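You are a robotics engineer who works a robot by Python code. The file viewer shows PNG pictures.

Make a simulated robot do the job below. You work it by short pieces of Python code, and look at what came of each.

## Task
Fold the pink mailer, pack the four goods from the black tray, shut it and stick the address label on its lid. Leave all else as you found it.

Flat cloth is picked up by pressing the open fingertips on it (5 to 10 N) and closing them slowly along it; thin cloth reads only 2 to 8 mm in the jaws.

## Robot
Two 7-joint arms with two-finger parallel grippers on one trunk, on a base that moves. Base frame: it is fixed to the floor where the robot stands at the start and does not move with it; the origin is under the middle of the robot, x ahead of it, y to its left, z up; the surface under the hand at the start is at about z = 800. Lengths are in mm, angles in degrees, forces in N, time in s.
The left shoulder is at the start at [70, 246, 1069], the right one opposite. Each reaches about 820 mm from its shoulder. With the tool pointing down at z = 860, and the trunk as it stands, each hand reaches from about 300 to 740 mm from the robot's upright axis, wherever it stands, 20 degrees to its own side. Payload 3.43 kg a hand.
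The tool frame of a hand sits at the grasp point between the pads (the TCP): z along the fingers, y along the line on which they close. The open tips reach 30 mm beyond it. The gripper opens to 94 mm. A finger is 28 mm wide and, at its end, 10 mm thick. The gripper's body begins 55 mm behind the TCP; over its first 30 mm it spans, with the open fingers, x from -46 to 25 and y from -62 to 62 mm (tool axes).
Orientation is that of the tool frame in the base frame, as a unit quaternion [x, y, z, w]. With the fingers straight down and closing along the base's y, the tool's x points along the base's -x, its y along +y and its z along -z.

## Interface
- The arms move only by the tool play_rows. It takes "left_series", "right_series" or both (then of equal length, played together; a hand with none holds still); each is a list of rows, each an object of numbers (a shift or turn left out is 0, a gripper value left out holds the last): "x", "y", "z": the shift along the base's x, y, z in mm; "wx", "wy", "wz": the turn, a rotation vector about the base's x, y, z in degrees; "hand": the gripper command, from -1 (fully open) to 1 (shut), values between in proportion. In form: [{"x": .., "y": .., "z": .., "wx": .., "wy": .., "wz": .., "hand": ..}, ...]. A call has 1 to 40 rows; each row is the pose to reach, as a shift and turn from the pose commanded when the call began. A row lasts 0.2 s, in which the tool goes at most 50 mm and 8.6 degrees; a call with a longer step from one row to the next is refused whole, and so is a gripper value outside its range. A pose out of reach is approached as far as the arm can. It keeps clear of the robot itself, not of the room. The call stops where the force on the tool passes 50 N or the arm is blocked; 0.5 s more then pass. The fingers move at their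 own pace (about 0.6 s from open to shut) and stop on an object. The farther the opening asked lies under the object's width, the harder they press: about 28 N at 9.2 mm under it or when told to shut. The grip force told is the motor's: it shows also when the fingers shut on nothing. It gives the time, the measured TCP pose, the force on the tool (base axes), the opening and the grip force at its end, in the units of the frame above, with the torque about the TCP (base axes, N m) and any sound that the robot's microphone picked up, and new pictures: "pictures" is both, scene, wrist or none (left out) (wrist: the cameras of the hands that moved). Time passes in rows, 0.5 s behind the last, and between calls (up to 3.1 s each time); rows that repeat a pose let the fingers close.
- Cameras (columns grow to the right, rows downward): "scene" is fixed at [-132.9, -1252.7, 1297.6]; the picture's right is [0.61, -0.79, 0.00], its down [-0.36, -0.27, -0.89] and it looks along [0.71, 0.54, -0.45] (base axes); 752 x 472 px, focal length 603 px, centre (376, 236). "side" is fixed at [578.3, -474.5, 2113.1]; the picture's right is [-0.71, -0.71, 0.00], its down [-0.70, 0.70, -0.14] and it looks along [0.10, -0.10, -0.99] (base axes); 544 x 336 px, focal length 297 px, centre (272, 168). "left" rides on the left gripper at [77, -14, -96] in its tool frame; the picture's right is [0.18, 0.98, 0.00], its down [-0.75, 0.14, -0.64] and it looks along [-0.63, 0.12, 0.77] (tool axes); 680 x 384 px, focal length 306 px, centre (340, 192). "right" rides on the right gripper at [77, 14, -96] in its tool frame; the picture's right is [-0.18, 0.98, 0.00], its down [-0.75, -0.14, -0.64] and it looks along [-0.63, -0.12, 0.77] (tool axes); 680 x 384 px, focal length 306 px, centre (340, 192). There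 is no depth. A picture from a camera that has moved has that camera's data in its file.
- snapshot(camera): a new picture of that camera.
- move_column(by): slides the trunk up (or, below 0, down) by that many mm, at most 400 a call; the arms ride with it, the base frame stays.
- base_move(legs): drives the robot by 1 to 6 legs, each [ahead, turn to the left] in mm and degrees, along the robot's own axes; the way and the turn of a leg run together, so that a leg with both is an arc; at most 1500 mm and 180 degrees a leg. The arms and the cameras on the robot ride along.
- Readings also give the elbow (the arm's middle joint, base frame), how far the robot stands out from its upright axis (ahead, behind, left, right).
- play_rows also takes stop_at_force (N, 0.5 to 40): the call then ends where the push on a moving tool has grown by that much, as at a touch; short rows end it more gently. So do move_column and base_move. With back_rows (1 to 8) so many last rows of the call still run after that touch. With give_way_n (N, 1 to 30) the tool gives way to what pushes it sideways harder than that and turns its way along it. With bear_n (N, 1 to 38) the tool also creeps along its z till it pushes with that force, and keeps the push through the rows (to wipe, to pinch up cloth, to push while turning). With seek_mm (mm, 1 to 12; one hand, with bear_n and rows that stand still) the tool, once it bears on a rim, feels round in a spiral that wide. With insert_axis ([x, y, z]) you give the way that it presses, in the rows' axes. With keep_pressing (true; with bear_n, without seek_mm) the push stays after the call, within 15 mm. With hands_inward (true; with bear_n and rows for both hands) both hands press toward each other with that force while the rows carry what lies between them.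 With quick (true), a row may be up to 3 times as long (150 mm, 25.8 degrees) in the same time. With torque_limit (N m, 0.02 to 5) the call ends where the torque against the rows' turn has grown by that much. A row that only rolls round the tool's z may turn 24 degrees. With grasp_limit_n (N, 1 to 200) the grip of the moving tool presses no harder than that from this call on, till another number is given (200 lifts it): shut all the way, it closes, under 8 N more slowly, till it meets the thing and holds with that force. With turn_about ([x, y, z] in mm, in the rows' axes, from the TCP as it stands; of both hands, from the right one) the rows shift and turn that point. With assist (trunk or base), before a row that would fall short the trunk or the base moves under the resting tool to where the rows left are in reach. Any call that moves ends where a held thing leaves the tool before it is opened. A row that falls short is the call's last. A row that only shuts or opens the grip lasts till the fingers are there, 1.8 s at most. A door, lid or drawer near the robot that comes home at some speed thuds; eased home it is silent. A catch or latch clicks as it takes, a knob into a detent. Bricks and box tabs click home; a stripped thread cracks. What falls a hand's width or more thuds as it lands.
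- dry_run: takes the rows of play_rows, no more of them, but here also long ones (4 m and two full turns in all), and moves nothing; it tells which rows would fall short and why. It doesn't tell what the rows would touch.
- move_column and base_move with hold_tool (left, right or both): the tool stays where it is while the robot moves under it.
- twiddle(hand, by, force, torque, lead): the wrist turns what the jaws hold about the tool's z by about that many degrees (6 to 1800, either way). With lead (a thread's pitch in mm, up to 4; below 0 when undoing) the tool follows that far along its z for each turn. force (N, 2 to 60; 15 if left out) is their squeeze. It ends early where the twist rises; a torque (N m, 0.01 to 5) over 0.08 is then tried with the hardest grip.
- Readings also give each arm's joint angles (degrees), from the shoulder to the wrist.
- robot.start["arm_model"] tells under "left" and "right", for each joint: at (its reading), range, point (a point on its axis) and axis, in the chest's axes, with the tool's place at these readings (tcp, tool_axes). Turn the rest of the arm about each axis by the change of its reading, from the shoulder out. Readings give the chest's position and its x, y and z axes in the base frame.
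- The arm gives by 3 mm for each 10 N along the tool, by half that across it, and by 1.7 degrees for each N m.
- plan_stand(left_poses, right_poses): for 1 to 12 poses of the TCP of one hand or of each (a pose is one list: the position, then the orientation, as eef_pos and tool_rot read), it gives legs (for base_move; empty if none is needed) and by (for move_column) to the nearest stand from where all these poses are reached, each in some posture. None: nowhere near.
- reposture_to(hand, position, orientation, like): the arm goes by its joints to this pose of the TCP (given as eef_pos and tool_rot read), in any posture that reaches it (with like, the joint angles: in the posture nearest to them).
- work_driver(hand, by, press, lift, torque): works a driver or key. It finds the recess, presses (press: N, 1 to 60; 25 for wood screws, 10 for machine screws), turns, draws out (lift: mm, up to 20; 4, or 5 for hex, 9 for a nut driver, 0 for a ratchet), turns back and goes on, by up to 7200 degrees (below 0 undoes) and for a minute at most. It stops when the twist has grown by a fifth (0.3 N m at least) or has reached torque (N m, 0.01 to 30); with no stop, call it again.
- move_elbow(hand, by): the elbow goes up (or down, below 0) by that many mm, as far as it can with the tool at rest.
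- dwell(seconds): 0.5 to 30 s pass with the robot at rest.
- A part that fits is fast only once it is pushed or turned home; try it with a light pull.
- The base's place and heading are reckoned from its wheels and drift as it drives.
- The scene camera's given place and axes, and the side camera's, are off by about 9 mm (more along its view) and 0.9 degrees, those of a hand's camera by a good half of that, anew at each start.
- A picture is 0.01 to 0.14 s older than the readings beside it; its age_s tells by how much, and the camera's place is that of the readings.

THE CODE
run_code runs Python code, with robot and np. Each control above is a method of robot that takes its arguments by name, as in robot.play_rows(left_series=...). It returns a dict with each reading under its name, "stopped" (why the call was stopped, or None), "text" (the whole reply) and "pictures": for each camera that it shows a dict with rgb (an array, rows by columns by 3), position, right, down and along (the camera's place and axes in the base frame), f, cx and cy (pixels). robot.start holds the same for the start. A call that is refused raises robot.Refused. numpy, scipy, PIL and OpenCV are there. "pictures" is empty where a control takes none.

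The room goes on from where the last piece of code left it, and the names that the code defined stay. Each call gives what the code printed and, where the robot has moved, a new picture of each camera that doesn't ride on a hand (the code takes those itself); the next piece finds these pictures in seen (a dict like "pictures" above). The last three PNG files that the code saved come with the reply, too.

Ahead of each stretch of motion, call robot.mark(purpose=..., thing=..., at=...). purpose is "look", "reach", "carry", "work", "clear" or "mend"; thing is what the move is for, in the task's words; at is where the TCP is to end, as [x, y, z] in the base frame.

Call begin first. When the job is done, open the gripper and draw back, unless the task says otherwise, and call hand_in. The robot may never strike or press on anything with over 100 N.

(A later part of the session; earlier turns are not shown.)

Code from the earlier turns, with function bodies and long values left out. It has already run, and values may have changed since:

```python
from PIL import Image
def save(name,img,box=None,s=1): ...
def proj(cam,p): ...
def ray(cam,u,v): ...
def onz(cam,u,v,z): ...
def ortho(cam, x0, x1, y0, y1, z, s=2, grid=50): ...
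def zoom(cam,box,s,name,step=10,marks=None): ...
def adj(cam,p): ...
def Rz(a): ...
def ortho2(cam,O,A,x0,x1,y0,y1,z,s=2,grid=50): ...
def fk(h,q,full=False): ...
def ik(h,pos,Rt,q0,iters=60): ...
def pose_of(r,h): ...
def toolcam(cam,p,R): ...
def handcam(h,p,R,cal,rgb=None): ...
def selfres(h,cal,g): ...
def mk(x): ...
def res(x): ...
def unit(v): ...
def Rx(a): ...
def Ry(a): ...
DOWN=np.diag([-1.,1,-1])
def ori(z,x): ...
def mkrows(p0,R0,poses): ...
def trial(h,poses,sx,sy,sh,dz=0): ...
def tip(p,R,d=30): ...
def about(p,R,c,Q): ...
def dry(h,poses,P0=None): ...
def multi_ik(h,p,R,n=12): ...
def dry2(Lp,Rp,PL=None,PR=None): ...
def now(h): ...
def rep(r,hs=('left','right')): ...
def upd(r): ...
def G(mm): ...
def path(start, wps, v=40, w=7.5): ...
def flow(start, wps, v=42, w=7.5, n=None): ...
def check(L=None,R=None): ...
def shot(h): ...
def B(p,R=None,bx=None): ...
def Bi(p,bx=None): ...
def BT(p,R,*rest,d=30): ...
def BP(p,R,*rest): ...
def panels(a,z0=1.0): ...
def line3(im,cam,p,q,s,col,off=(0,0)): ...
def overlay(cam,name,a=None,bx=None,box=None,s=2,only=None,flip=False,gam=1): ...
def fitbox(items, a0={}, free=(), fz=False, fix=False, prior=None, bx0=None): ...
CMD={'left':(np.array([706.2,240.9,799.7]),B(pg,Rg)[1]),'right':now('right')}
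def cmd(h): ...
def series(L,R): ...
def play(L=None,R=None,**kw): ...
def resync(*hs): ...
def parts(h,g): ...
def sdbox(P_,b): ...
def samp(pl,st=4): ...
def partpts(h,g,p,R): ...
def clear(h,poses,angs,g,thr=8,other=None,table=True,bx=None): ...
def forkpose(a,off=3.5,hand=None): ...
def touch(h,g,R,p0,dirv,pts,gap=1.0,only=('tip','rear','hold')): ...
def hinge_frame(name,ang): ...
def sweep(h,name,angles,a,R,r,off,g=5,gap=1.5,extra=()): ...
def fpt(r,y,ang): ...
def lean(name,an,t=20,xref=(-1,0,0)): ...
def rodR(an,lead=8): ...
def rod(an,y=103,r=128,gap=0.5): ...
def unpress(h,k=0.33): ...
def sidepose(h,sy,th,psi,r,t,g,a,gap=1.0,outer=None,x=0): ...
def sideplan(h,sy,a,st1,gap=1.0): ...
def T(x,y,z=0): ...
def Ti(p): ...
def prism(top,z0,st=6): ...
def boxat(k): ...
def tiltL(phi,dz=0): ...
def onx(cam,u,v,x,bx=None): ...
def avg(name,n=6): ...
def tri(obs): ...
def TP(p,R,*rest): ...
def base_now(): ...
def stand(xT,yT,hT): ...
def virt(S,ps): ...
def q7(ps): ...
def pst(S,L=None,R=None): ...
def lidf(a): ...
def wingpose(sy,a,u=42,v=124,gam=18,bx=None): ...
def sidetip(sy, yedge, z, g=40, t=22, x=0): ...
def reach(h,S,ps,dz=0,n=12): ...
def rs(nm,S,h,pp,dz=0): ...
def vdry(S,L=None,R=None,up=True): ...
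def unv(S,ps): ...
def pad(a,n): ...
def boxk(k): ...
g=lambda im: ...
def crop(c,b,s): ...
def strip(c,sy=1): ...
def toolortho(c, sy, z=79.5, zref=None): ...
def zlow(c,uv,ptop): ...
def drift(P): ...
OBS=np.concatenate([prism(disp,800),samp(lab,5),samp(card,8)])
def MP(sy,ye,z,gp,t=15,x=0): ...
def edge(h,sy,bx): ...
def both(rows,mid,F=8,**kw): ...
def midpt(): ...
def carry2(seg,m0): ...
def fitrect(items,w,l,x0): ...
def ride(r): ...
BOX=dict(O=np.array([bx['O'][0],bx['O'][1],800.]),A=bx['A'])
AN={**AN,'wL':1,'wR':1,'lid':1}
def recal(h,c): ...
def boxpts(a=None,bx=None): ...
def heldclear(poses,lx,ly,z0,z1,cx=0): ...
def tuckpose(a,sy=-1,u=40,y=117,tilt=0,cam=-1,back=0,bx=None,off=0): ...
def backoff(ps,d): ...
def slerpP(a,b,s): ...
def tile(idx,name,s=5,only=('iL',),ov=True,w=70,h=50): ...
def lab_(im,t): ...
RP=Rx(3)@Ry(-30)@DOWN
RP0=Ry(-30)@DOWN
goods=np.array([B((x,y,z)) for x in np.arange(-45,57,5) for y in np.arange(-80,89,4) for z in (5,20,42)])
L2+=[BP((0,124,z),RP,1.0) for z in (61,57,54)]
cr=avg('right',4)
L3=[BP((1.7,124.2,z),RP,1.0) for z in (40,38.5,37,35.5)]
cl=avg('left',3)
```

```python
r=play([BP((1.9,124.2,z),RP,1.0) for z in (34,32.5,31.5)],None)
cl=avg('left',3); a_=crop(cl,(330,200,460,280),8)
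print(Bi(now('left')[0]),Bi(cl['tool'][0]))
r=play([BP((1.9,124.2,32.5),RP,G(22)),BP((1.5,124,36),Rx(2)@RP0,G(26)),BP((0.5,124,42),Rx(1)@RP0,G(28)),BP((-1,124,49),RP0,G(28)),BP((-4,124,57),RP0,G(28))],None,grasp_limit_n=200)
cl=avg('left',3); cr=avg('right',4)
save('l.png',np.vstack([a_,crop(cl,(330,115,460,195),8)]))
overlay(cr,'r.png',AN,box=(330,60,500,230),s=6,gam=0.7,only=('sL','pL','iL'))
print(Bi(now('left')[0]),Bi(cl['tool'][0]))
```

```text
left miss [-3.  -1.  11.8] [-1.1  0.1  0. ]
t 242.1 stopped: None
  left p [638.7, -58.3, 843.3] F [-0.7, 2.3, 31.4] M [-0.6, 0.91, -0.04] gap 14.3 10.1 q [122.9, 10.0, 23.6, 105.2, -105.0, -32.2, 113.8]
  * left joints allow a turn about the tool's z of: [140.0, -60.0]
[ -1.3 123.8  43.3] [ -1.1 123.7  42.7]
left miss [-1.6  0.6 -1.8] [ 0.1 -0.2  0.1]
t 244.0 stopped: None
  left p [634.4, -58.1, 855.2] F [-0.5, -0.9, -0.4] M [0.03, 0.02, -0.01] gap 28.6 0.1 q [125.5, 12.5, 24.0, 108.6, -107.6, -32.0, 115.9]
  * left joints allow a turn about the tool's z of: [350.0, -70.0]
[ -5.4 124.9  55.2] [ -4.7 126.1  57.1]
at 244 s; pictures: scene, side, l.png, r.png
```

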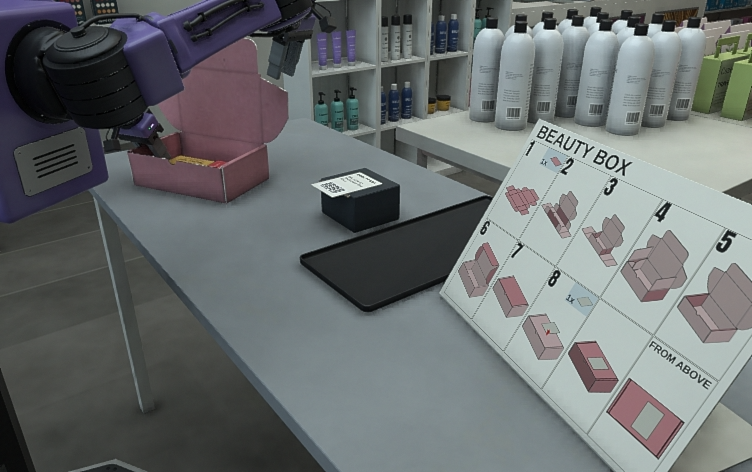

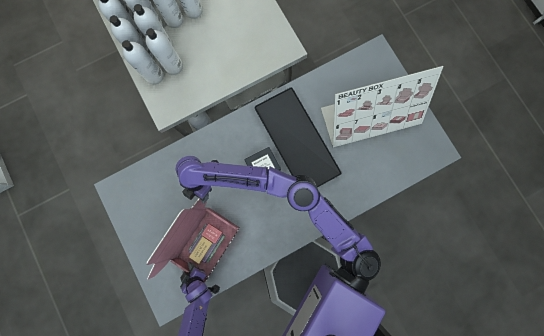

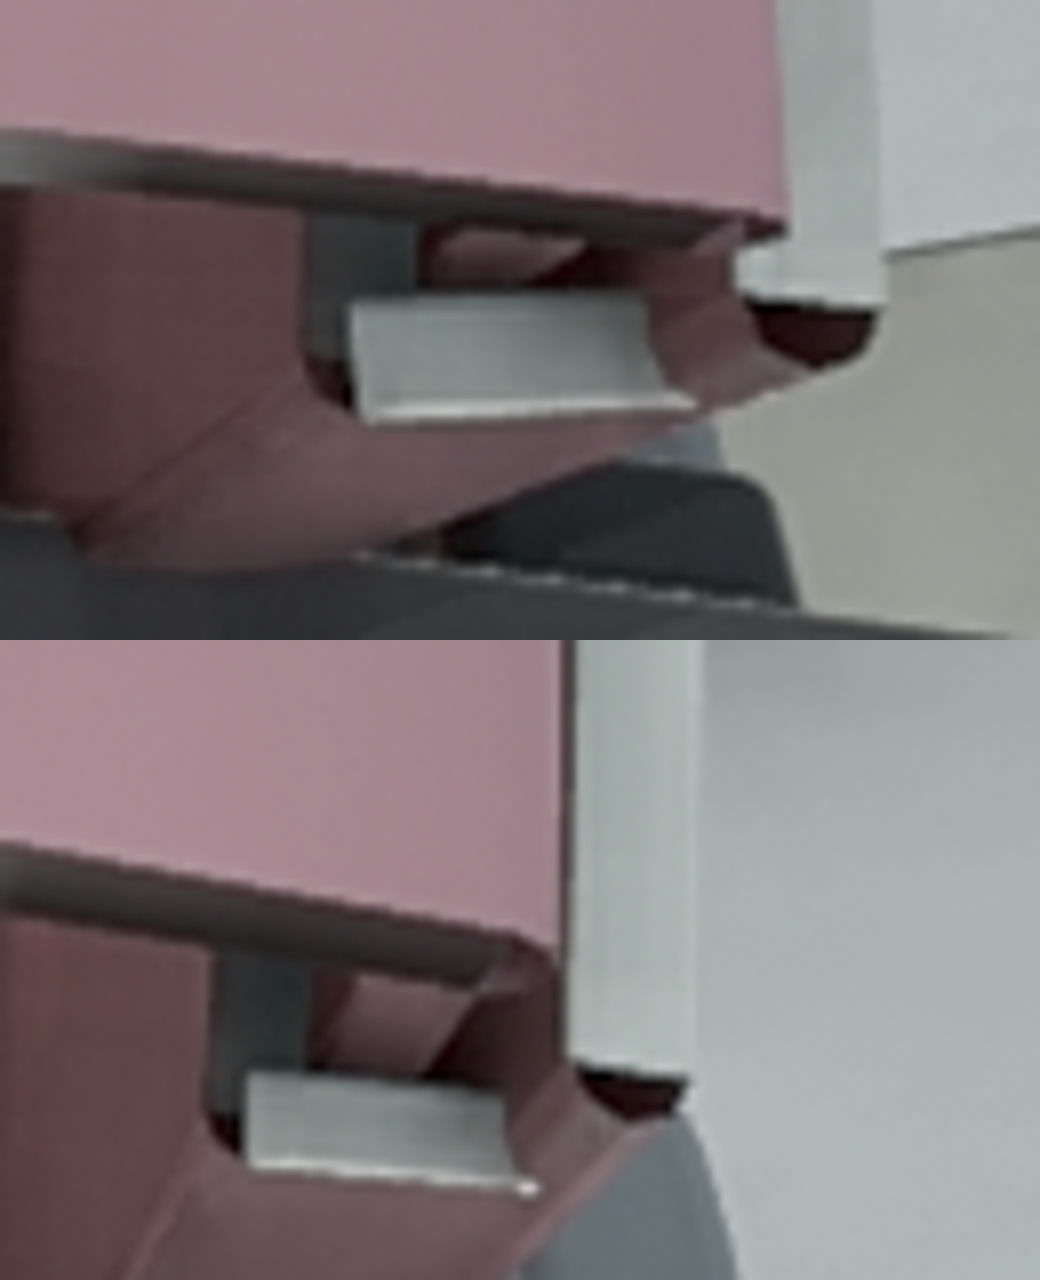

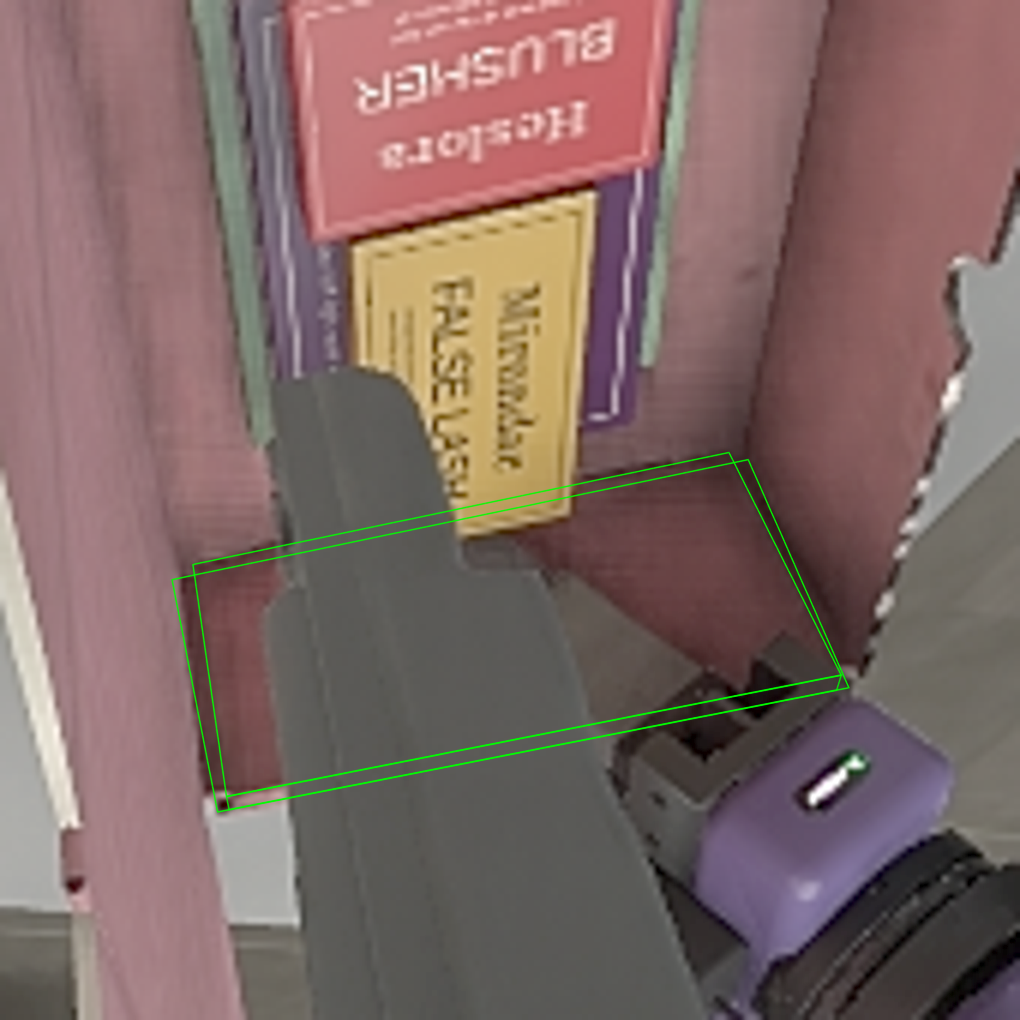

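```python
L1=flow(cmd('left'),[BP((-18,124,112),RP0,G(32)),BP((-25,128,165),Ry(-20)@DOWN,G(36)),BP((35,165,245),Rz(-55)@DOWN,G(44)),backoff(wingpose(1,AN),62)+(G(44),)],v=38)
clear('left',L1,AN,[28]*3+[36]*8+[44]*(len(L1)-11),thr=6,other=goods)
if check(L1,None):
    robot.mark(purpose='reach',thing='lid wings of the pink mailer',at=[float(x) for x in L1[-1][0]])
    r=play(L1,None)
    cL=avg('left',6); cR=avg('right',6)
    overlay(cL,'l.png',AN,box=(130,0,410,290),s=4,gam=0.8); overlay(cR,'r.png',AN,box=(270,0,550,290),s=4,gam=0.8)
    save('a.png',np.vstack([crop(cL,(140,0,380,70),6),crop(cR,(300,0,540,70),6)[:,::-1]]))
    print(Bi(now('left')[0]),Bi(cL['tool'][0]),Bi(cmd('left')[0])); print(Bi(now('right')[0]),Bi(cR['tool'][0]),Bi(cmd('right')[0]))
```

```text
left clear: {}
dry 20 0 every row is in reach
left miss [-0.1  1.1 -1.8] [-0.3  0.   0.1]
t 248.6 stopped: None
  left p [721.8, 13.0, 1059.7] F [0.6, 0.7, 0.6] M [0.0, 0.0, 0.0] gap 44.7 0.1 q [109.5, 24.0, 64.2, 46.7, -13.3, -106.0, -37.4]
  * left joints allow a turn about the tool's z of: [150.0, -230.0]
[ 94.9 176.3 259.7] [ 98.2 175.6 259.2] [ 94.8 175.1 261.5]
[  93.4 -176.5  265.1] [  93.7 -177.1  262.9] [  94.8 -175.1  261.5]
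at 249 s; pictures: scene, side, l.png, r.png, a.png
```

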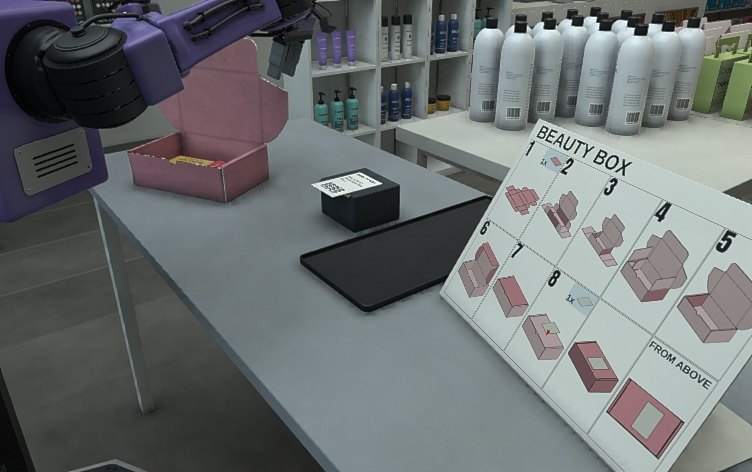

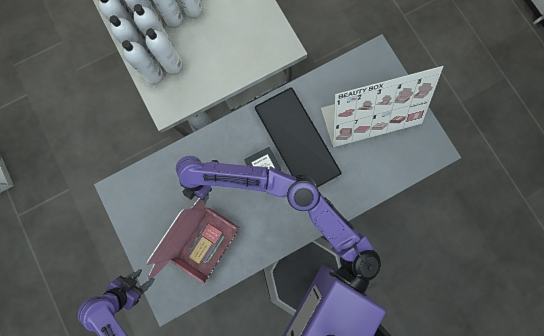

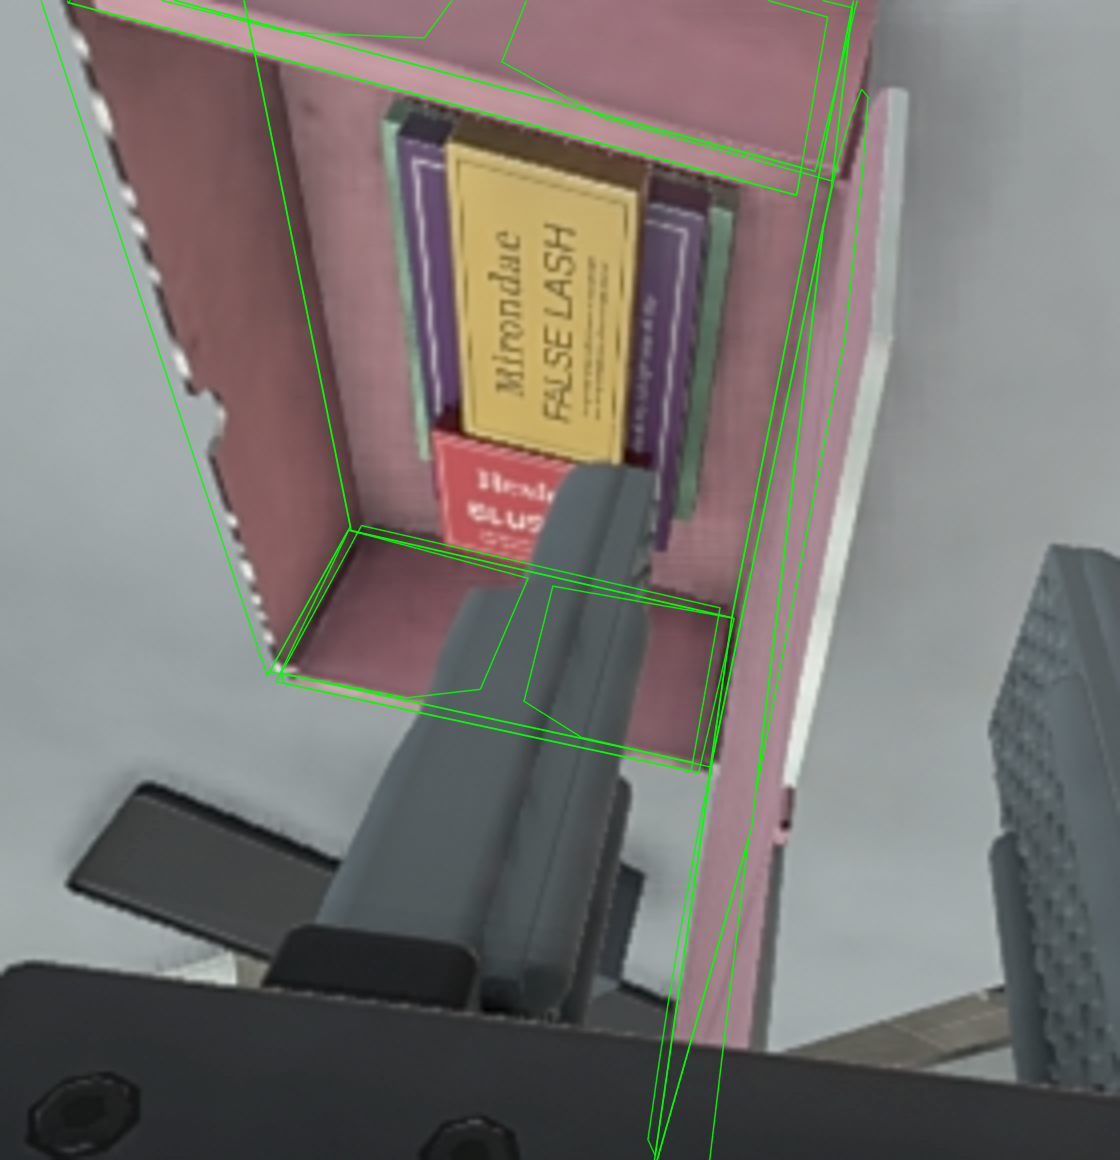

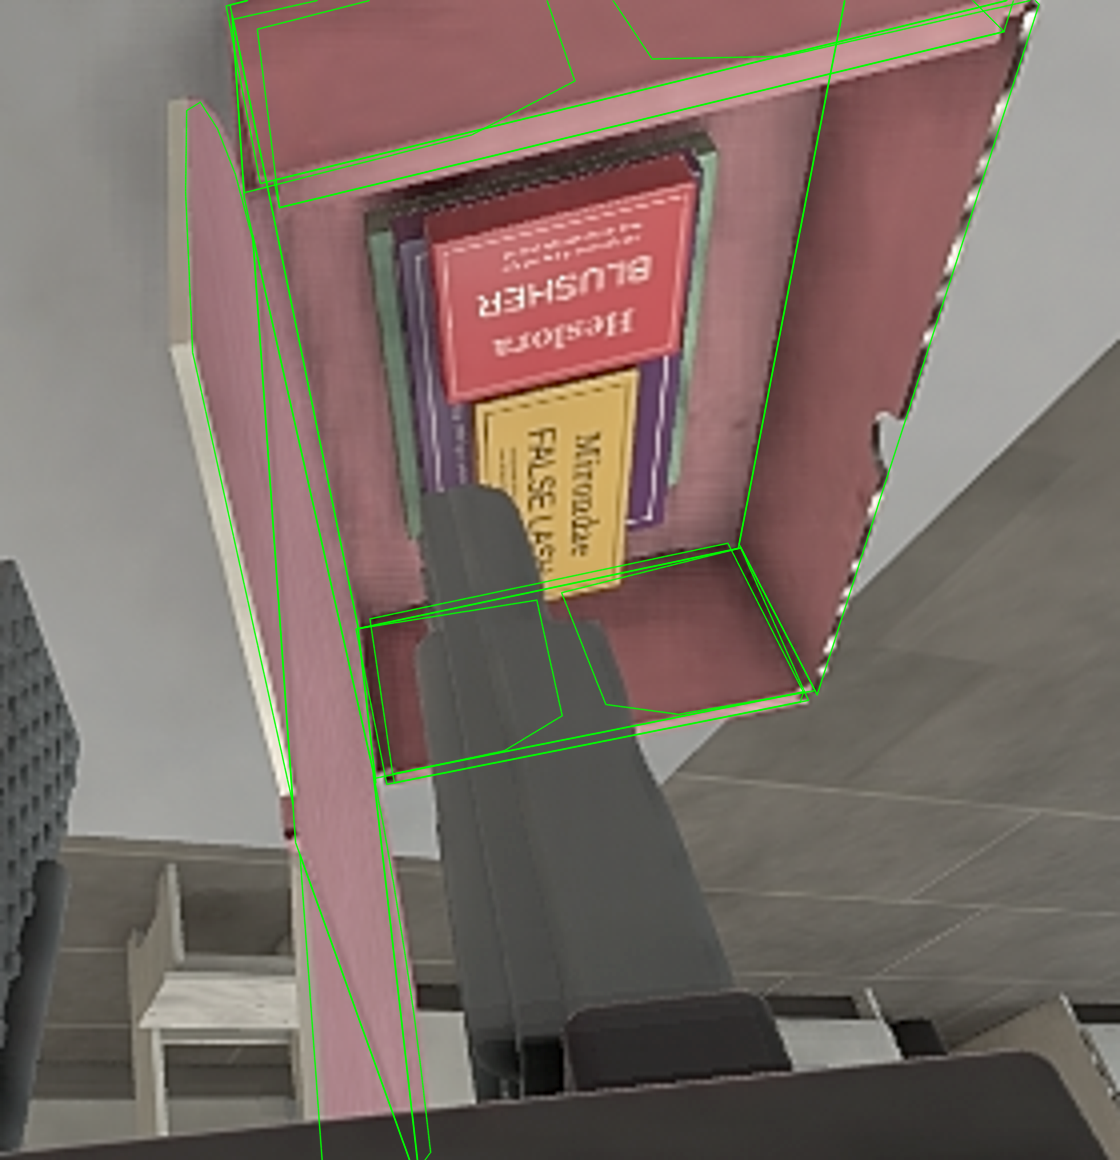

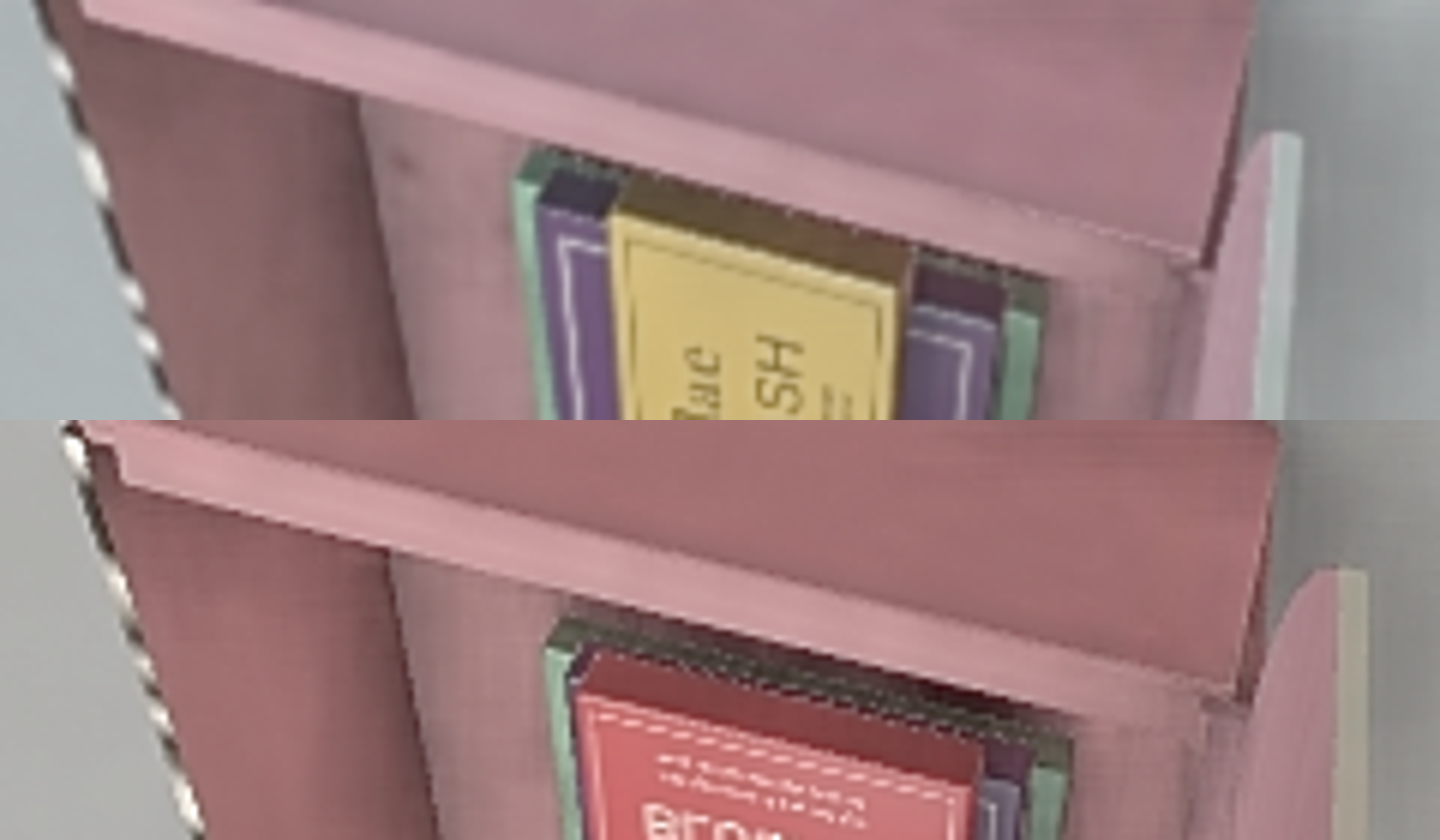

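```python
def gridcrop(c,box,s,name=None,step=10,gam=0.75):
    im=np.array(Image.fromarray((255*(np.asarray(c['rgb'])/255.)**gam).astype(np.uint8)).crop(box).resize(((box[2]-box[0])*s,(box[3]-box[1])*s),Image.BICUBIC))
    if name: Image.fromarray(im).save(name)
    return im
iL_=[(('wL',6),(130+881/4,342/4)),(('wL',7),(130+790/4,785/4)),(('front',2),(130+279/4,667/4)),((-77.7,-117.7,2.6),(130+366/4,533/4)),((-74,117.3,80.5),(140+85/6,22/6)),((79.5,127,79),(130+848/4,181/4))]
iR_=[(('wR',6),(270+181/4,346/4)),(('wR',7),(270+288/4,796/4)),(('front',1),(270+818/4,688/4)),((-77.7,117.7,2.6),(270+738/4,552/4)),(('front',2),(270+1033/4,8/4)),((79.5,-127,79),(270+243/4,186/4))]
pn=panels(AN); print(pn['front'])
for c,its in ((cL,iL_),(cR,iR_)):
    for p,uv in its:
        q=pn[p[0]][p[1]] if isinstance(p[0],str) else np.array(p); print(p,np.round(q,1),np.round(proj(c,B(q)),1),np.round(uv,1))
```

```text
[[ -79.   123.     1. ]
 [ -82.8  123.    78.9]
 [ -82.8 -123.    78.9]
 [ -79.  -123.     1. ]]
('wL', 6) [ 90.9 183.  203.7] [341.3  84.5] [350.2  85.5]
('wL', 7) [ 93.6 114.  226.5] [319.1 197.3] [327.5 196.2]
('front', 2) [ -82.8 -123.    78.9] [196.8 169. ] [199.8 166.8]
(-77.7, -117.7, 2.6) [ -77.7 -117.7    2.6] [217.6 130.3] [221.5 133.2]
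(-74, 117.3, 80.5) [-74.  117.3  80.5] [150.6   4.7] [154.2   3.7]
(79.5, 127, 79) [ 79.5 127.   79. ] [333.6  41. ] [342.   45.2]
('wR', 6) [  90.9 -183.   203.7] [318.2  88.1] [315.2  86.5]
('wR', 7) [  93.6 -114.   226.5] [343.2 200.9] [342. 199.]
('front', 1) [-82.8 123.   78.9] [474.3 173.7] [474.5 172. ]
(-77.7, 117.7, 2.6) [-77.7 117.7   2.6] [454.7 134.7] [454.5 138. ]
('front', 2) [ -82.8 -123.    78.9] [529.8   1.1] [528.2   2. ]
(79.5, -127, 79) [  79.5 -127.    79. ] [335.3  44.1] [330.8  46.5]
at 249 s; pictures: none, as the robot has not moved
```

```python
def wingpose(sy,a,u=42,v=124,gam=18,bx=None,off=-1.3):
    H,ev,en=lidf(a); th=np.radians(a['wL' if sy>0 else 'wR']); ey=np.array([0,sy,0.]); eu=ey*np.cos(th)+en*np.sin(th); nw=en*np.cos(th)-ey*np.sin(th); gm=np.radians(gam)
    return B(H+ey*114+ev*v+eu*u+nw*off,ori(-(np.cos(gm)*ev+np.sin(gm)*eu),eu),bx=bx)
recal('right',cR)
CMD['left']=(cmd('left')[0]+np.array([0,0.8,-2.0]),cmd('left')[1])
AN.update(wL=0.5,wR=0.5)
def both_(f): return f(1),f(-1)
Ain=both_(lambda sy:[backoff(wingpose(sy,AN),d)+(G(gg),) for d,gg in ((52,36),(36,28),(19,22),(6,18),(0,12))]+[wingpose(sy,AN)+(1.0,)])
angs=[{**AN,'wL':w,'wR':w} for w in (4,10,18,26,34,42,50,58,66,74,82,89,93,95)]
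Aroll=both_(lambda sy:[wingpose(sy,a)+(1.0,) for a in angs])
angs2=[{**angs[-1],'lid':l,'back':AN['back']+2.0*l/60} for l in (2,6,12,19,26,33,40,47,53,57,59)]
Apit=both_(lambda sy:[wingpose(sy,a)+(1.0,) for a in angs2])
check(Ain[0]+Aroll[0]+Apit[0],Ain[1]+Aroll[1]+Apit[1])
for h,i in (('left',0),('right',1)):
    clear(h,Ain[i][:-1],AN,[36,28,22,18,12],thr=5)
    clear(h,Aroll[i]+Apit[i],[{**a} for a in angs+angs2],6.4,thr=14,other=OBS if False else None)
print(np.round(Bi(Apit[0][-1][0]),1),np.round(Rz(-BOX['A'])@Apit[0][-1][1],2))
```

```text
right offset [-0.9 -1.9  2.5]
dry 31 31 every row is in reach
left clear: {('rear+', 'wL'): (5.0, 4), ('tip-', 'wL'): (4.7, 4), ('rear-', 'wL'): (2.4, 4)}
left clear: {('tip+', 'wL'): (4.5, 24), ('rear+', 'wL'): (2.2, 24), ('tip-', 'wL'): (1.9, 24), ('rear-', 'wL'): (-0.4, 24), ('tip+', 'sL'): (9.8, 24), ('tip+', 'pL'): (9.7, 24), ('tip+', 'iL'): (10.0, 24)}
right clear: {('tip+', 'wR'): (4.7, 4), ('rear+', 'wR'): (2.4, 4), ('rear-', 'wR'): (5.0, 4)}
right clear: {('tip+', 'wR'): (1.9, 24), ('rear+', 'wR'): (-0.4, 24), ('tip-', 'wR'): (4.5, 24), ('rear-', 'wR'): (2.2, 24), ('tip-', 'sR'): (9.8, 24), ('tip-', 'pR'): (9.7, 24), ('tip-', 'iR'): (10.0, 24)}
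[-45.6 111.6 110.7] [[-0.2 -0.1  1. ]
 [-0.1  1.   0. ]
 [-1.  -0.1 -0.3]]
at 249 s; pictures: scene, side
```

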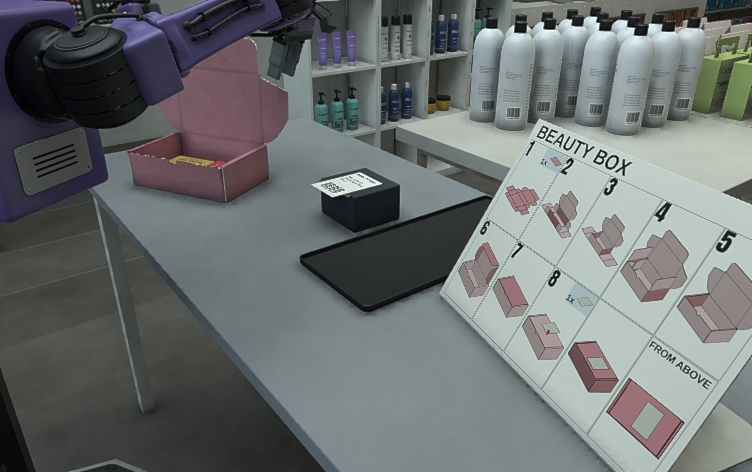

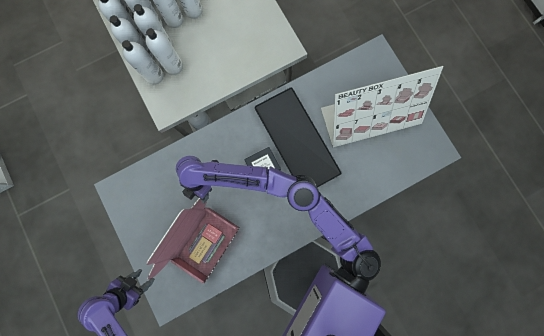

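```python
WV=122
Ain=both_(lambda sy:[backoff(wingpose(sy,AN,v=WV),d)+(G(gg),) for d,gg in ((56,38),(41,30),(23,24),(8,19),(1,13))]+[wingpose(sy,AN,v=WV)+(1.0,)])
robot.mark(purpose='reach',thing='lid wings of the pink mailer',at=[float(x) for x in Ain[1][-1][0]])
r=play(Ain[0],Ain[1])
cl=shot('left'); cr=shot('right')
save('a.png',np.vstack([g(cl['rgb']),g(cr['rgb'])]),s=1.6)
```

```text
left miss [-2.2  1.5 10.2] [-0.1 -0.5  0.3]
right miss [-1.7 -3.2 10.3] [-0.2 -0.3 -0.3]
t 250.2 stopped: None
  left p [721.8, -5.7, 1010.7] F [0.9, 8.4, 17.7] M [0.09, 0.08, 0.06] gap 6.4 28.2 q [104.2, 24.8, 66.3, 51.0, -20.9, -97.6, -39.4]
  right p [787.3, -315.6, 1010.8] F [0.6, -7.4, 16.3] M [-0.03, -0.03, 0.07] gap 6.5 27.8 q [102.5, 21.7, 71.2, 52.7, -25.6, -96.4, -32.2]
  * left joints allow a turn about the tool's z of: [150.0, -240.0]
  * right joints allow a turn about the tool's z of: [230.0, -150.0]
at 250 s; pictures: scene, side, a.png
```

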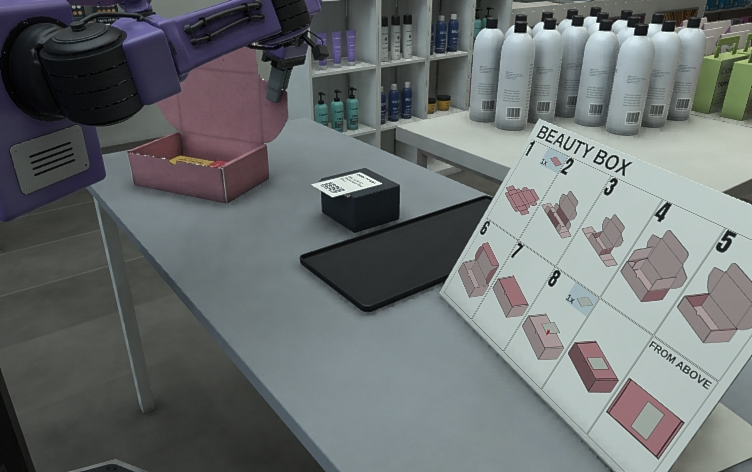

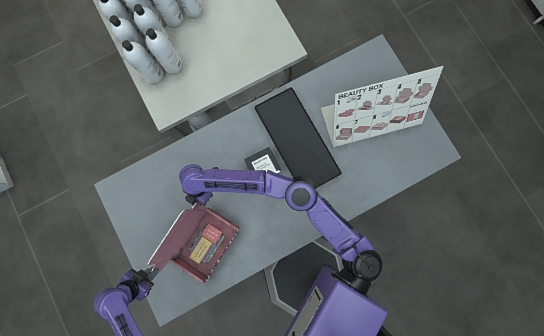

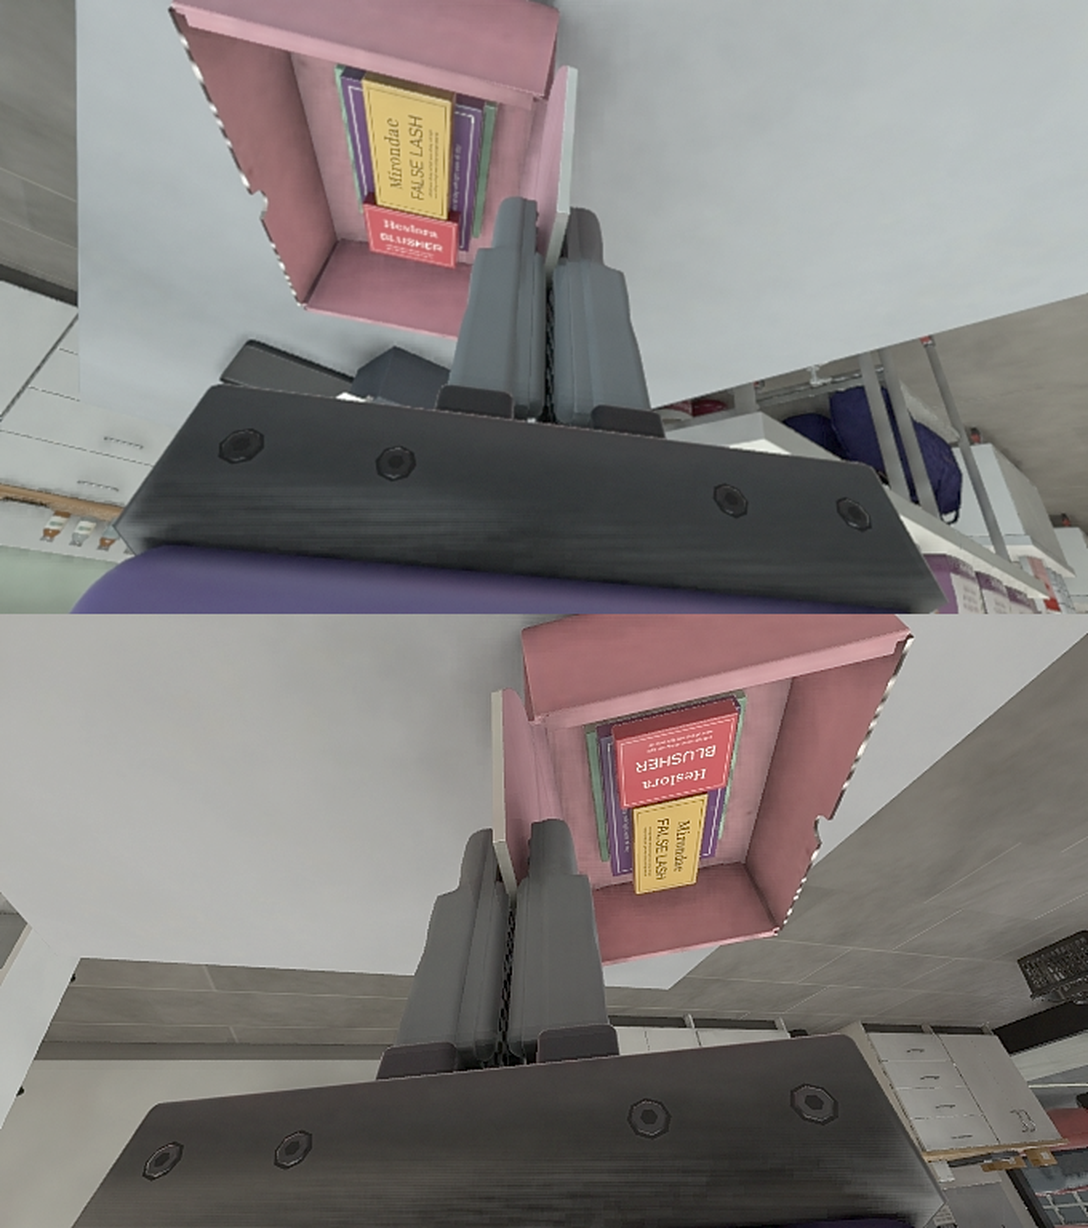

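```python
A2=both_(lambda sy:[wingpose(sy,AN,v=WV)+(h_,) for h_ in (G(11),G(11),G(11),1.0)])
robot.mark(purpose='mend',thing='lid wings of the pink mailer',at=[float(x) for x in A2[1][-1][0]])
r=play(A2[0],A2[1])
cl=shot('left'); cr=shot('right')
save('a.png',np.hstack([crop(cl,(260,20,420,280),4),crop(cr,(240,20,400,280),4)]))
print(Bi(cl['tool'][0]),Bi(cr['tool'][0]),Bi(A2[0][-1][0]))
```

```text
left miss [-0.2 -0.8  1.1] [-0.4 -0.1  0.4]
right miss [-0.1  1.4  0.1] [-0.1  0.3 -0.2]
t 251.6 stopped: None
  left p [723.8, -8.0, 1001.6] F [-1.2, 0.1, 0.8] M [0.03, 0.07, 0.03] gap 6.4 28.3 q [103.9, 25.0, 66.1, 51.9, -21.3, -96.7, -39.4]
  right p [788.9, -311.0, 1000.6] F [-0.7, 0.1, 0.3] M [-0.16, 0.02, 0.06] gap 6.5 27.8 q [101.8, 21.4, 71.1, 52.6, -25.7, -96.0, -32.4]
  * left joints allow a turn about the tool's z of: [150.0, -240.0]
  * right joints allow a turn about the tool's z of: [230.0, -150.0]
[ 93.3 155.6 200.4] [  93.6 -154.8  200.8] [ 92.8 156.  200.5]
at 252 s; pictures: scene, side, a.png
```

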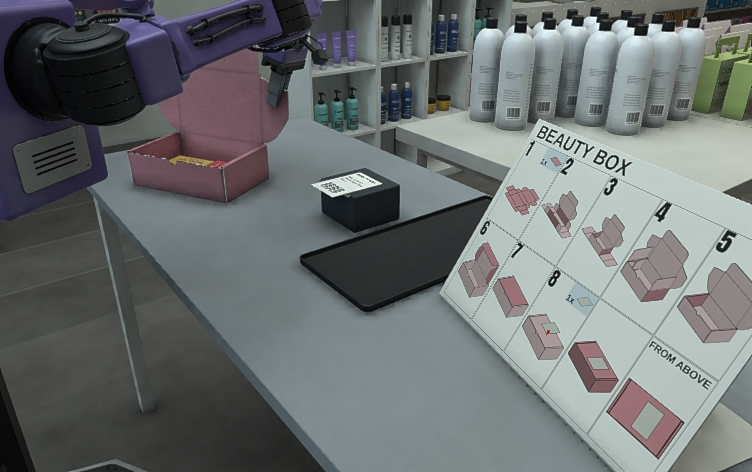

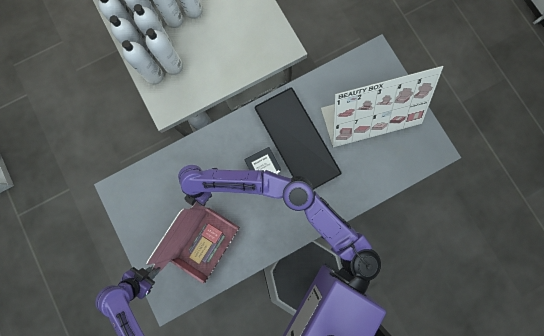

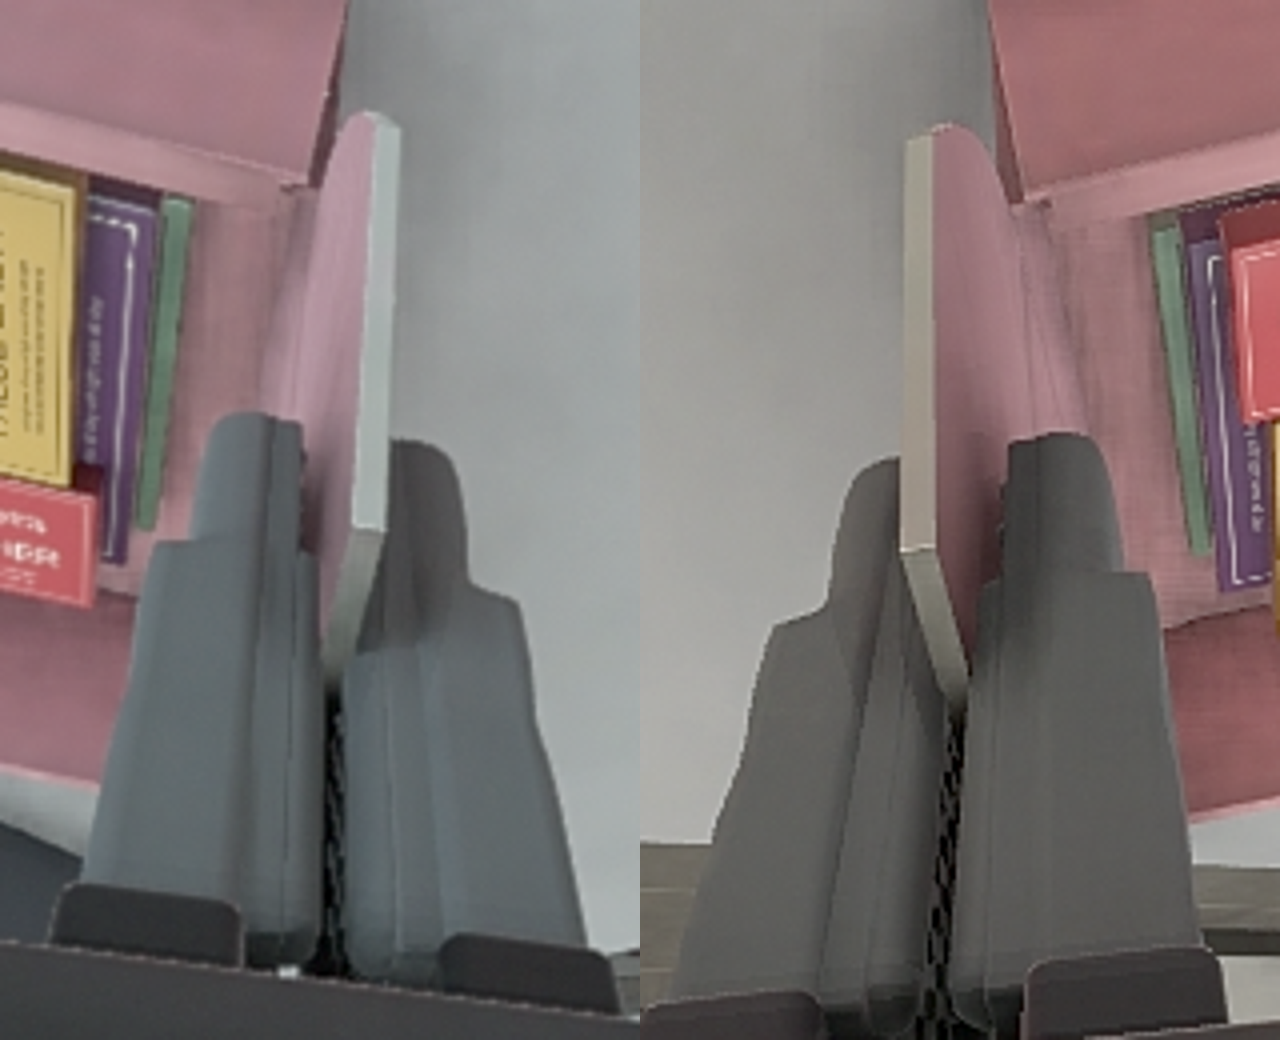

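```python
angs=[{**AN,'wL':w,'wR':w} for w in (3,8,15,22,29,36,43,50,57,64,71,78,84,89,93,95)]
Aroll=both_(lambda sy:[wingpose(sy,a,v=WV)+(1.0,) for a in angs])
robot.mark(purpose='work',thing='pink mailer: fold the lid wings',at=[float(x) for x in Aroll[1][-1][0]])
r=play(Aroll[0],Aroll[1])
cl=avg('left',3); cr=avg('right',3)
overlay(cl,'l.png',angs[-1],s=2,gam=0.8); overlay(cr,'r.png',angs[-1],s=2,gam=0.8)
print(Bi(cl['tool'][0]),Bi(cr['tool'][0]),Bi(Aroll[0][-1][0]))
```

```text
left miss [-0.3 -0.8  0.1] [ 0.3 -0.3 -0. ]
right miss [-0.   0.6  1.2] [0.1 0.3 0.1]
t 255.8 stopped: None
  left p [691.1, -60.4, 1003.4] F [0.5, 0.3, -0.8] M [0.08, 0.04, -0.1] gap 6.4 28.0 q [132.8, 13.2, 33.6, 85.6, -33.7, -60.0, 63.1]
  right p [737.9, -277.3, 1004.5] F [-0.9, -0.3, 0.3] M [-0.07, 0.07, 0.09] gap 6.5 28.3 q [128.3, 10.3, 41.0, 81.7, -36.3, -65.7, 72.6]
  * left joints allow a turn about the tool's z of: [260.0, -140.0]
  * right joints allow a turn about the tool's z of: [130.0, -270.0]
[ 48.5 110.9 204. ] [  49.4 -111.5  204.3] [ 50.  111.6 203.3]
at 256 s; pictures: scene, side, l.png, r.png
```

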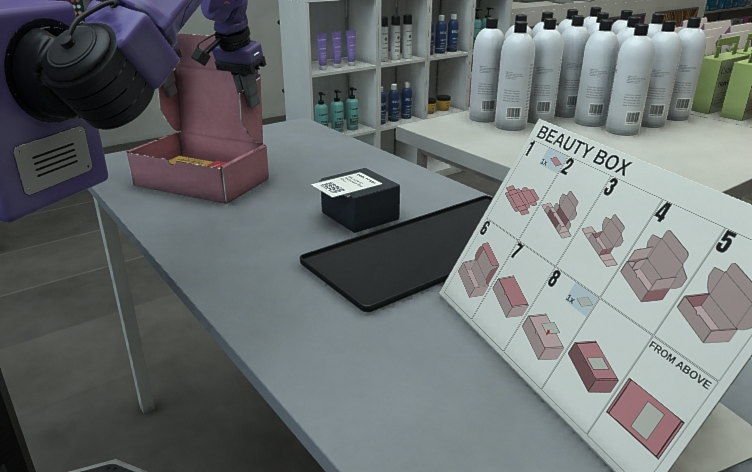

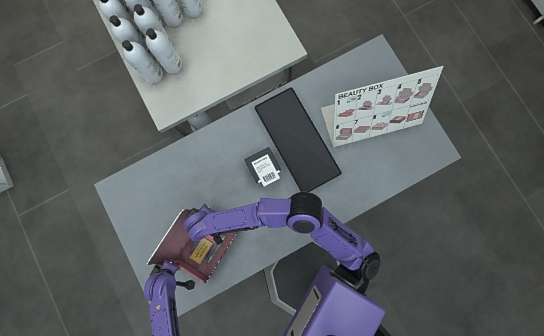

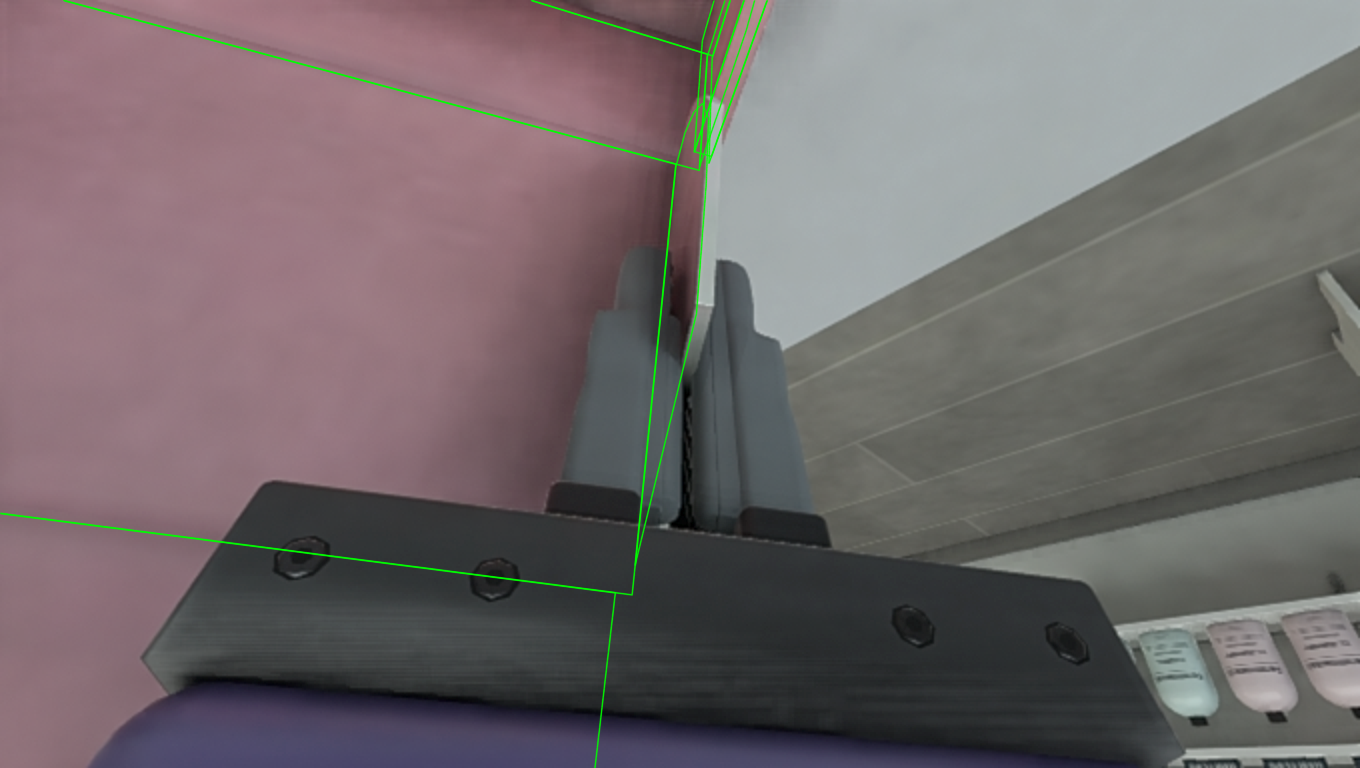

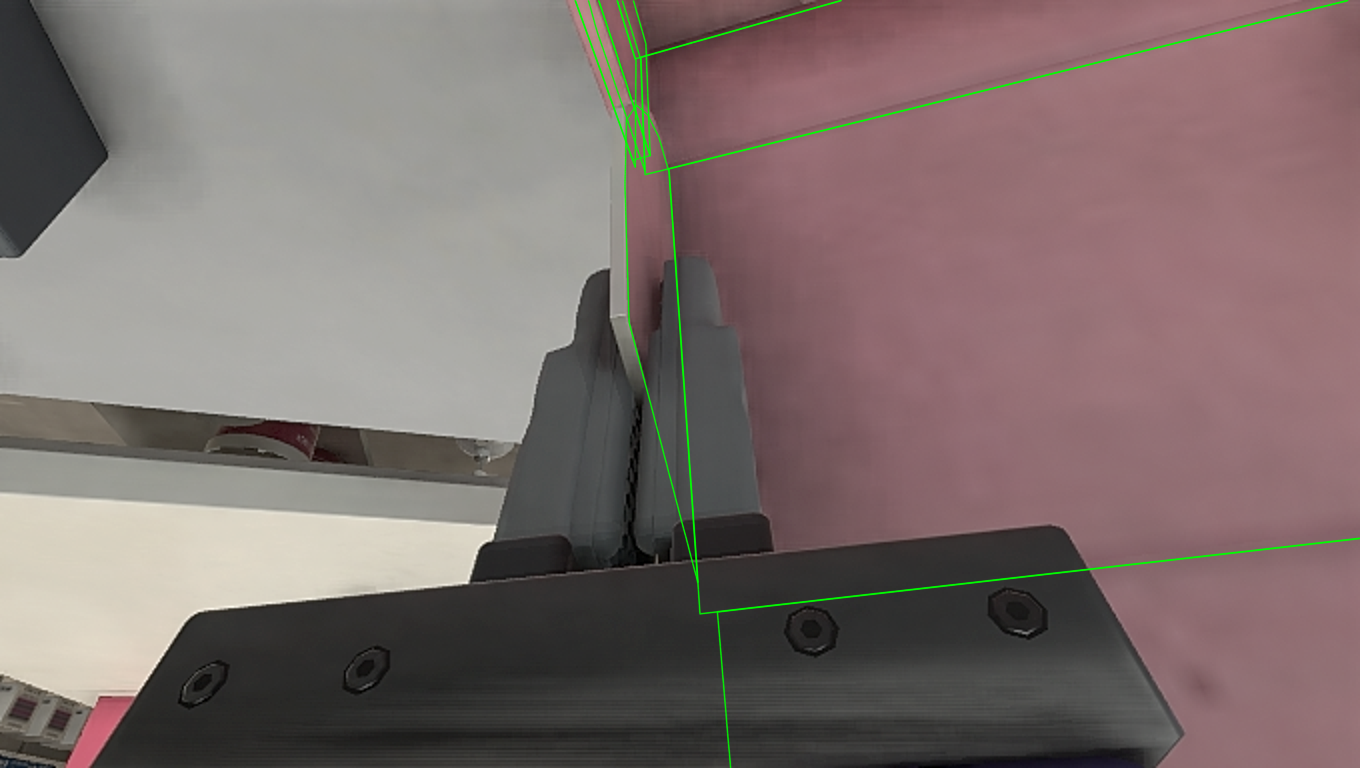

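```python
AW=angs[-1]
angs2=[{**AW,'lid':l,'back':AN['back']+1.5*min(l,30)/30} for l in (2,6,11,17,23,29,35,41,47,52,56,58)]
Apit=both_(lambda sy:[wingpose(sy,a,v=WV)+(1.0,) for a in angs2])
clear('left',Apit[0][-1:],angs2[-1],6.4,thr=14)
robot.mark(purpose='work',thing='pink mailer: lid down, wings into the box',at=[float(x) for x in Apit[1][-1][0]])
r=play(Apit[0],Apit[1])
cl=avg('left',3); cr=avg('right',3)
overlay(cl,'l.png',angs2[-1],s=2,gam=0.7); overlay(cr,'r.png',angs2[-1],s=2,gam=0.7)
print(Bi(cl['tool'][0]),Bi(cr['tool'][0]),Bi(Apit[0][-1][0]))
for h in ('left','right'): print(h,Rz(-BOX['A'])@np.array(r[h+'_force']),Rz(-BOX['A'])@np.array(r[h+'_moment']))
```

```text
left clear: {('tip+', 'wL'): (4.5, 0), ('rear+', 'wL'): (2.2, 0), ('tip-', 'wL'): (1.9, 0), ('rear-', 'wL'): (-0.4, 0), ('tip+', 'sL'): (11.3, 0), ('tip+', 'pL'): (11.1, 0), ('tip+', 'iL'): (11.5, 0)}
left miss [-2.2 -2.8  0.8] [-0.2 -0.4  0.6]
right miss [0.1 1.7 2.3] [0.4 0.4 0.4]
t 258.9 stopped: None
  left p [598.7, -81.6, 913.6] F [-0.5, 5.3, 1.6] M [-0.17, 0.36, 0.09] gap 6.4 28.1 q [109.1, 26.4, 35.5, 127.0, -145.2, -102.5, 173.5]
  right p [647.5, -295.5, 915.1] F [-0.3, -2.9, 0.1] M [0.15, -0.2, -0.01] gap 6.5 28.1 q [104.2, 19.7, 43.5, 122.6, -136.1, -107.9, 173.1]
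  * left joints allow a turn about the tool's z of: [130.0, -30.0]
  * right joints allow a turn about the tool's z of: [40.0, -140.0]
[-43.6 110.9 113.8] [ -42.3 -111.   112.9] [-42.5 111.6 112.8]
left [0.6 5.3 1.6] [-0.1  0.4  0.1]
right [-0.9 -2.8  0.1] [ 0.1 -0.2 -0. ]
at 259 s; pictures: scene, side, l.png, r.png
```

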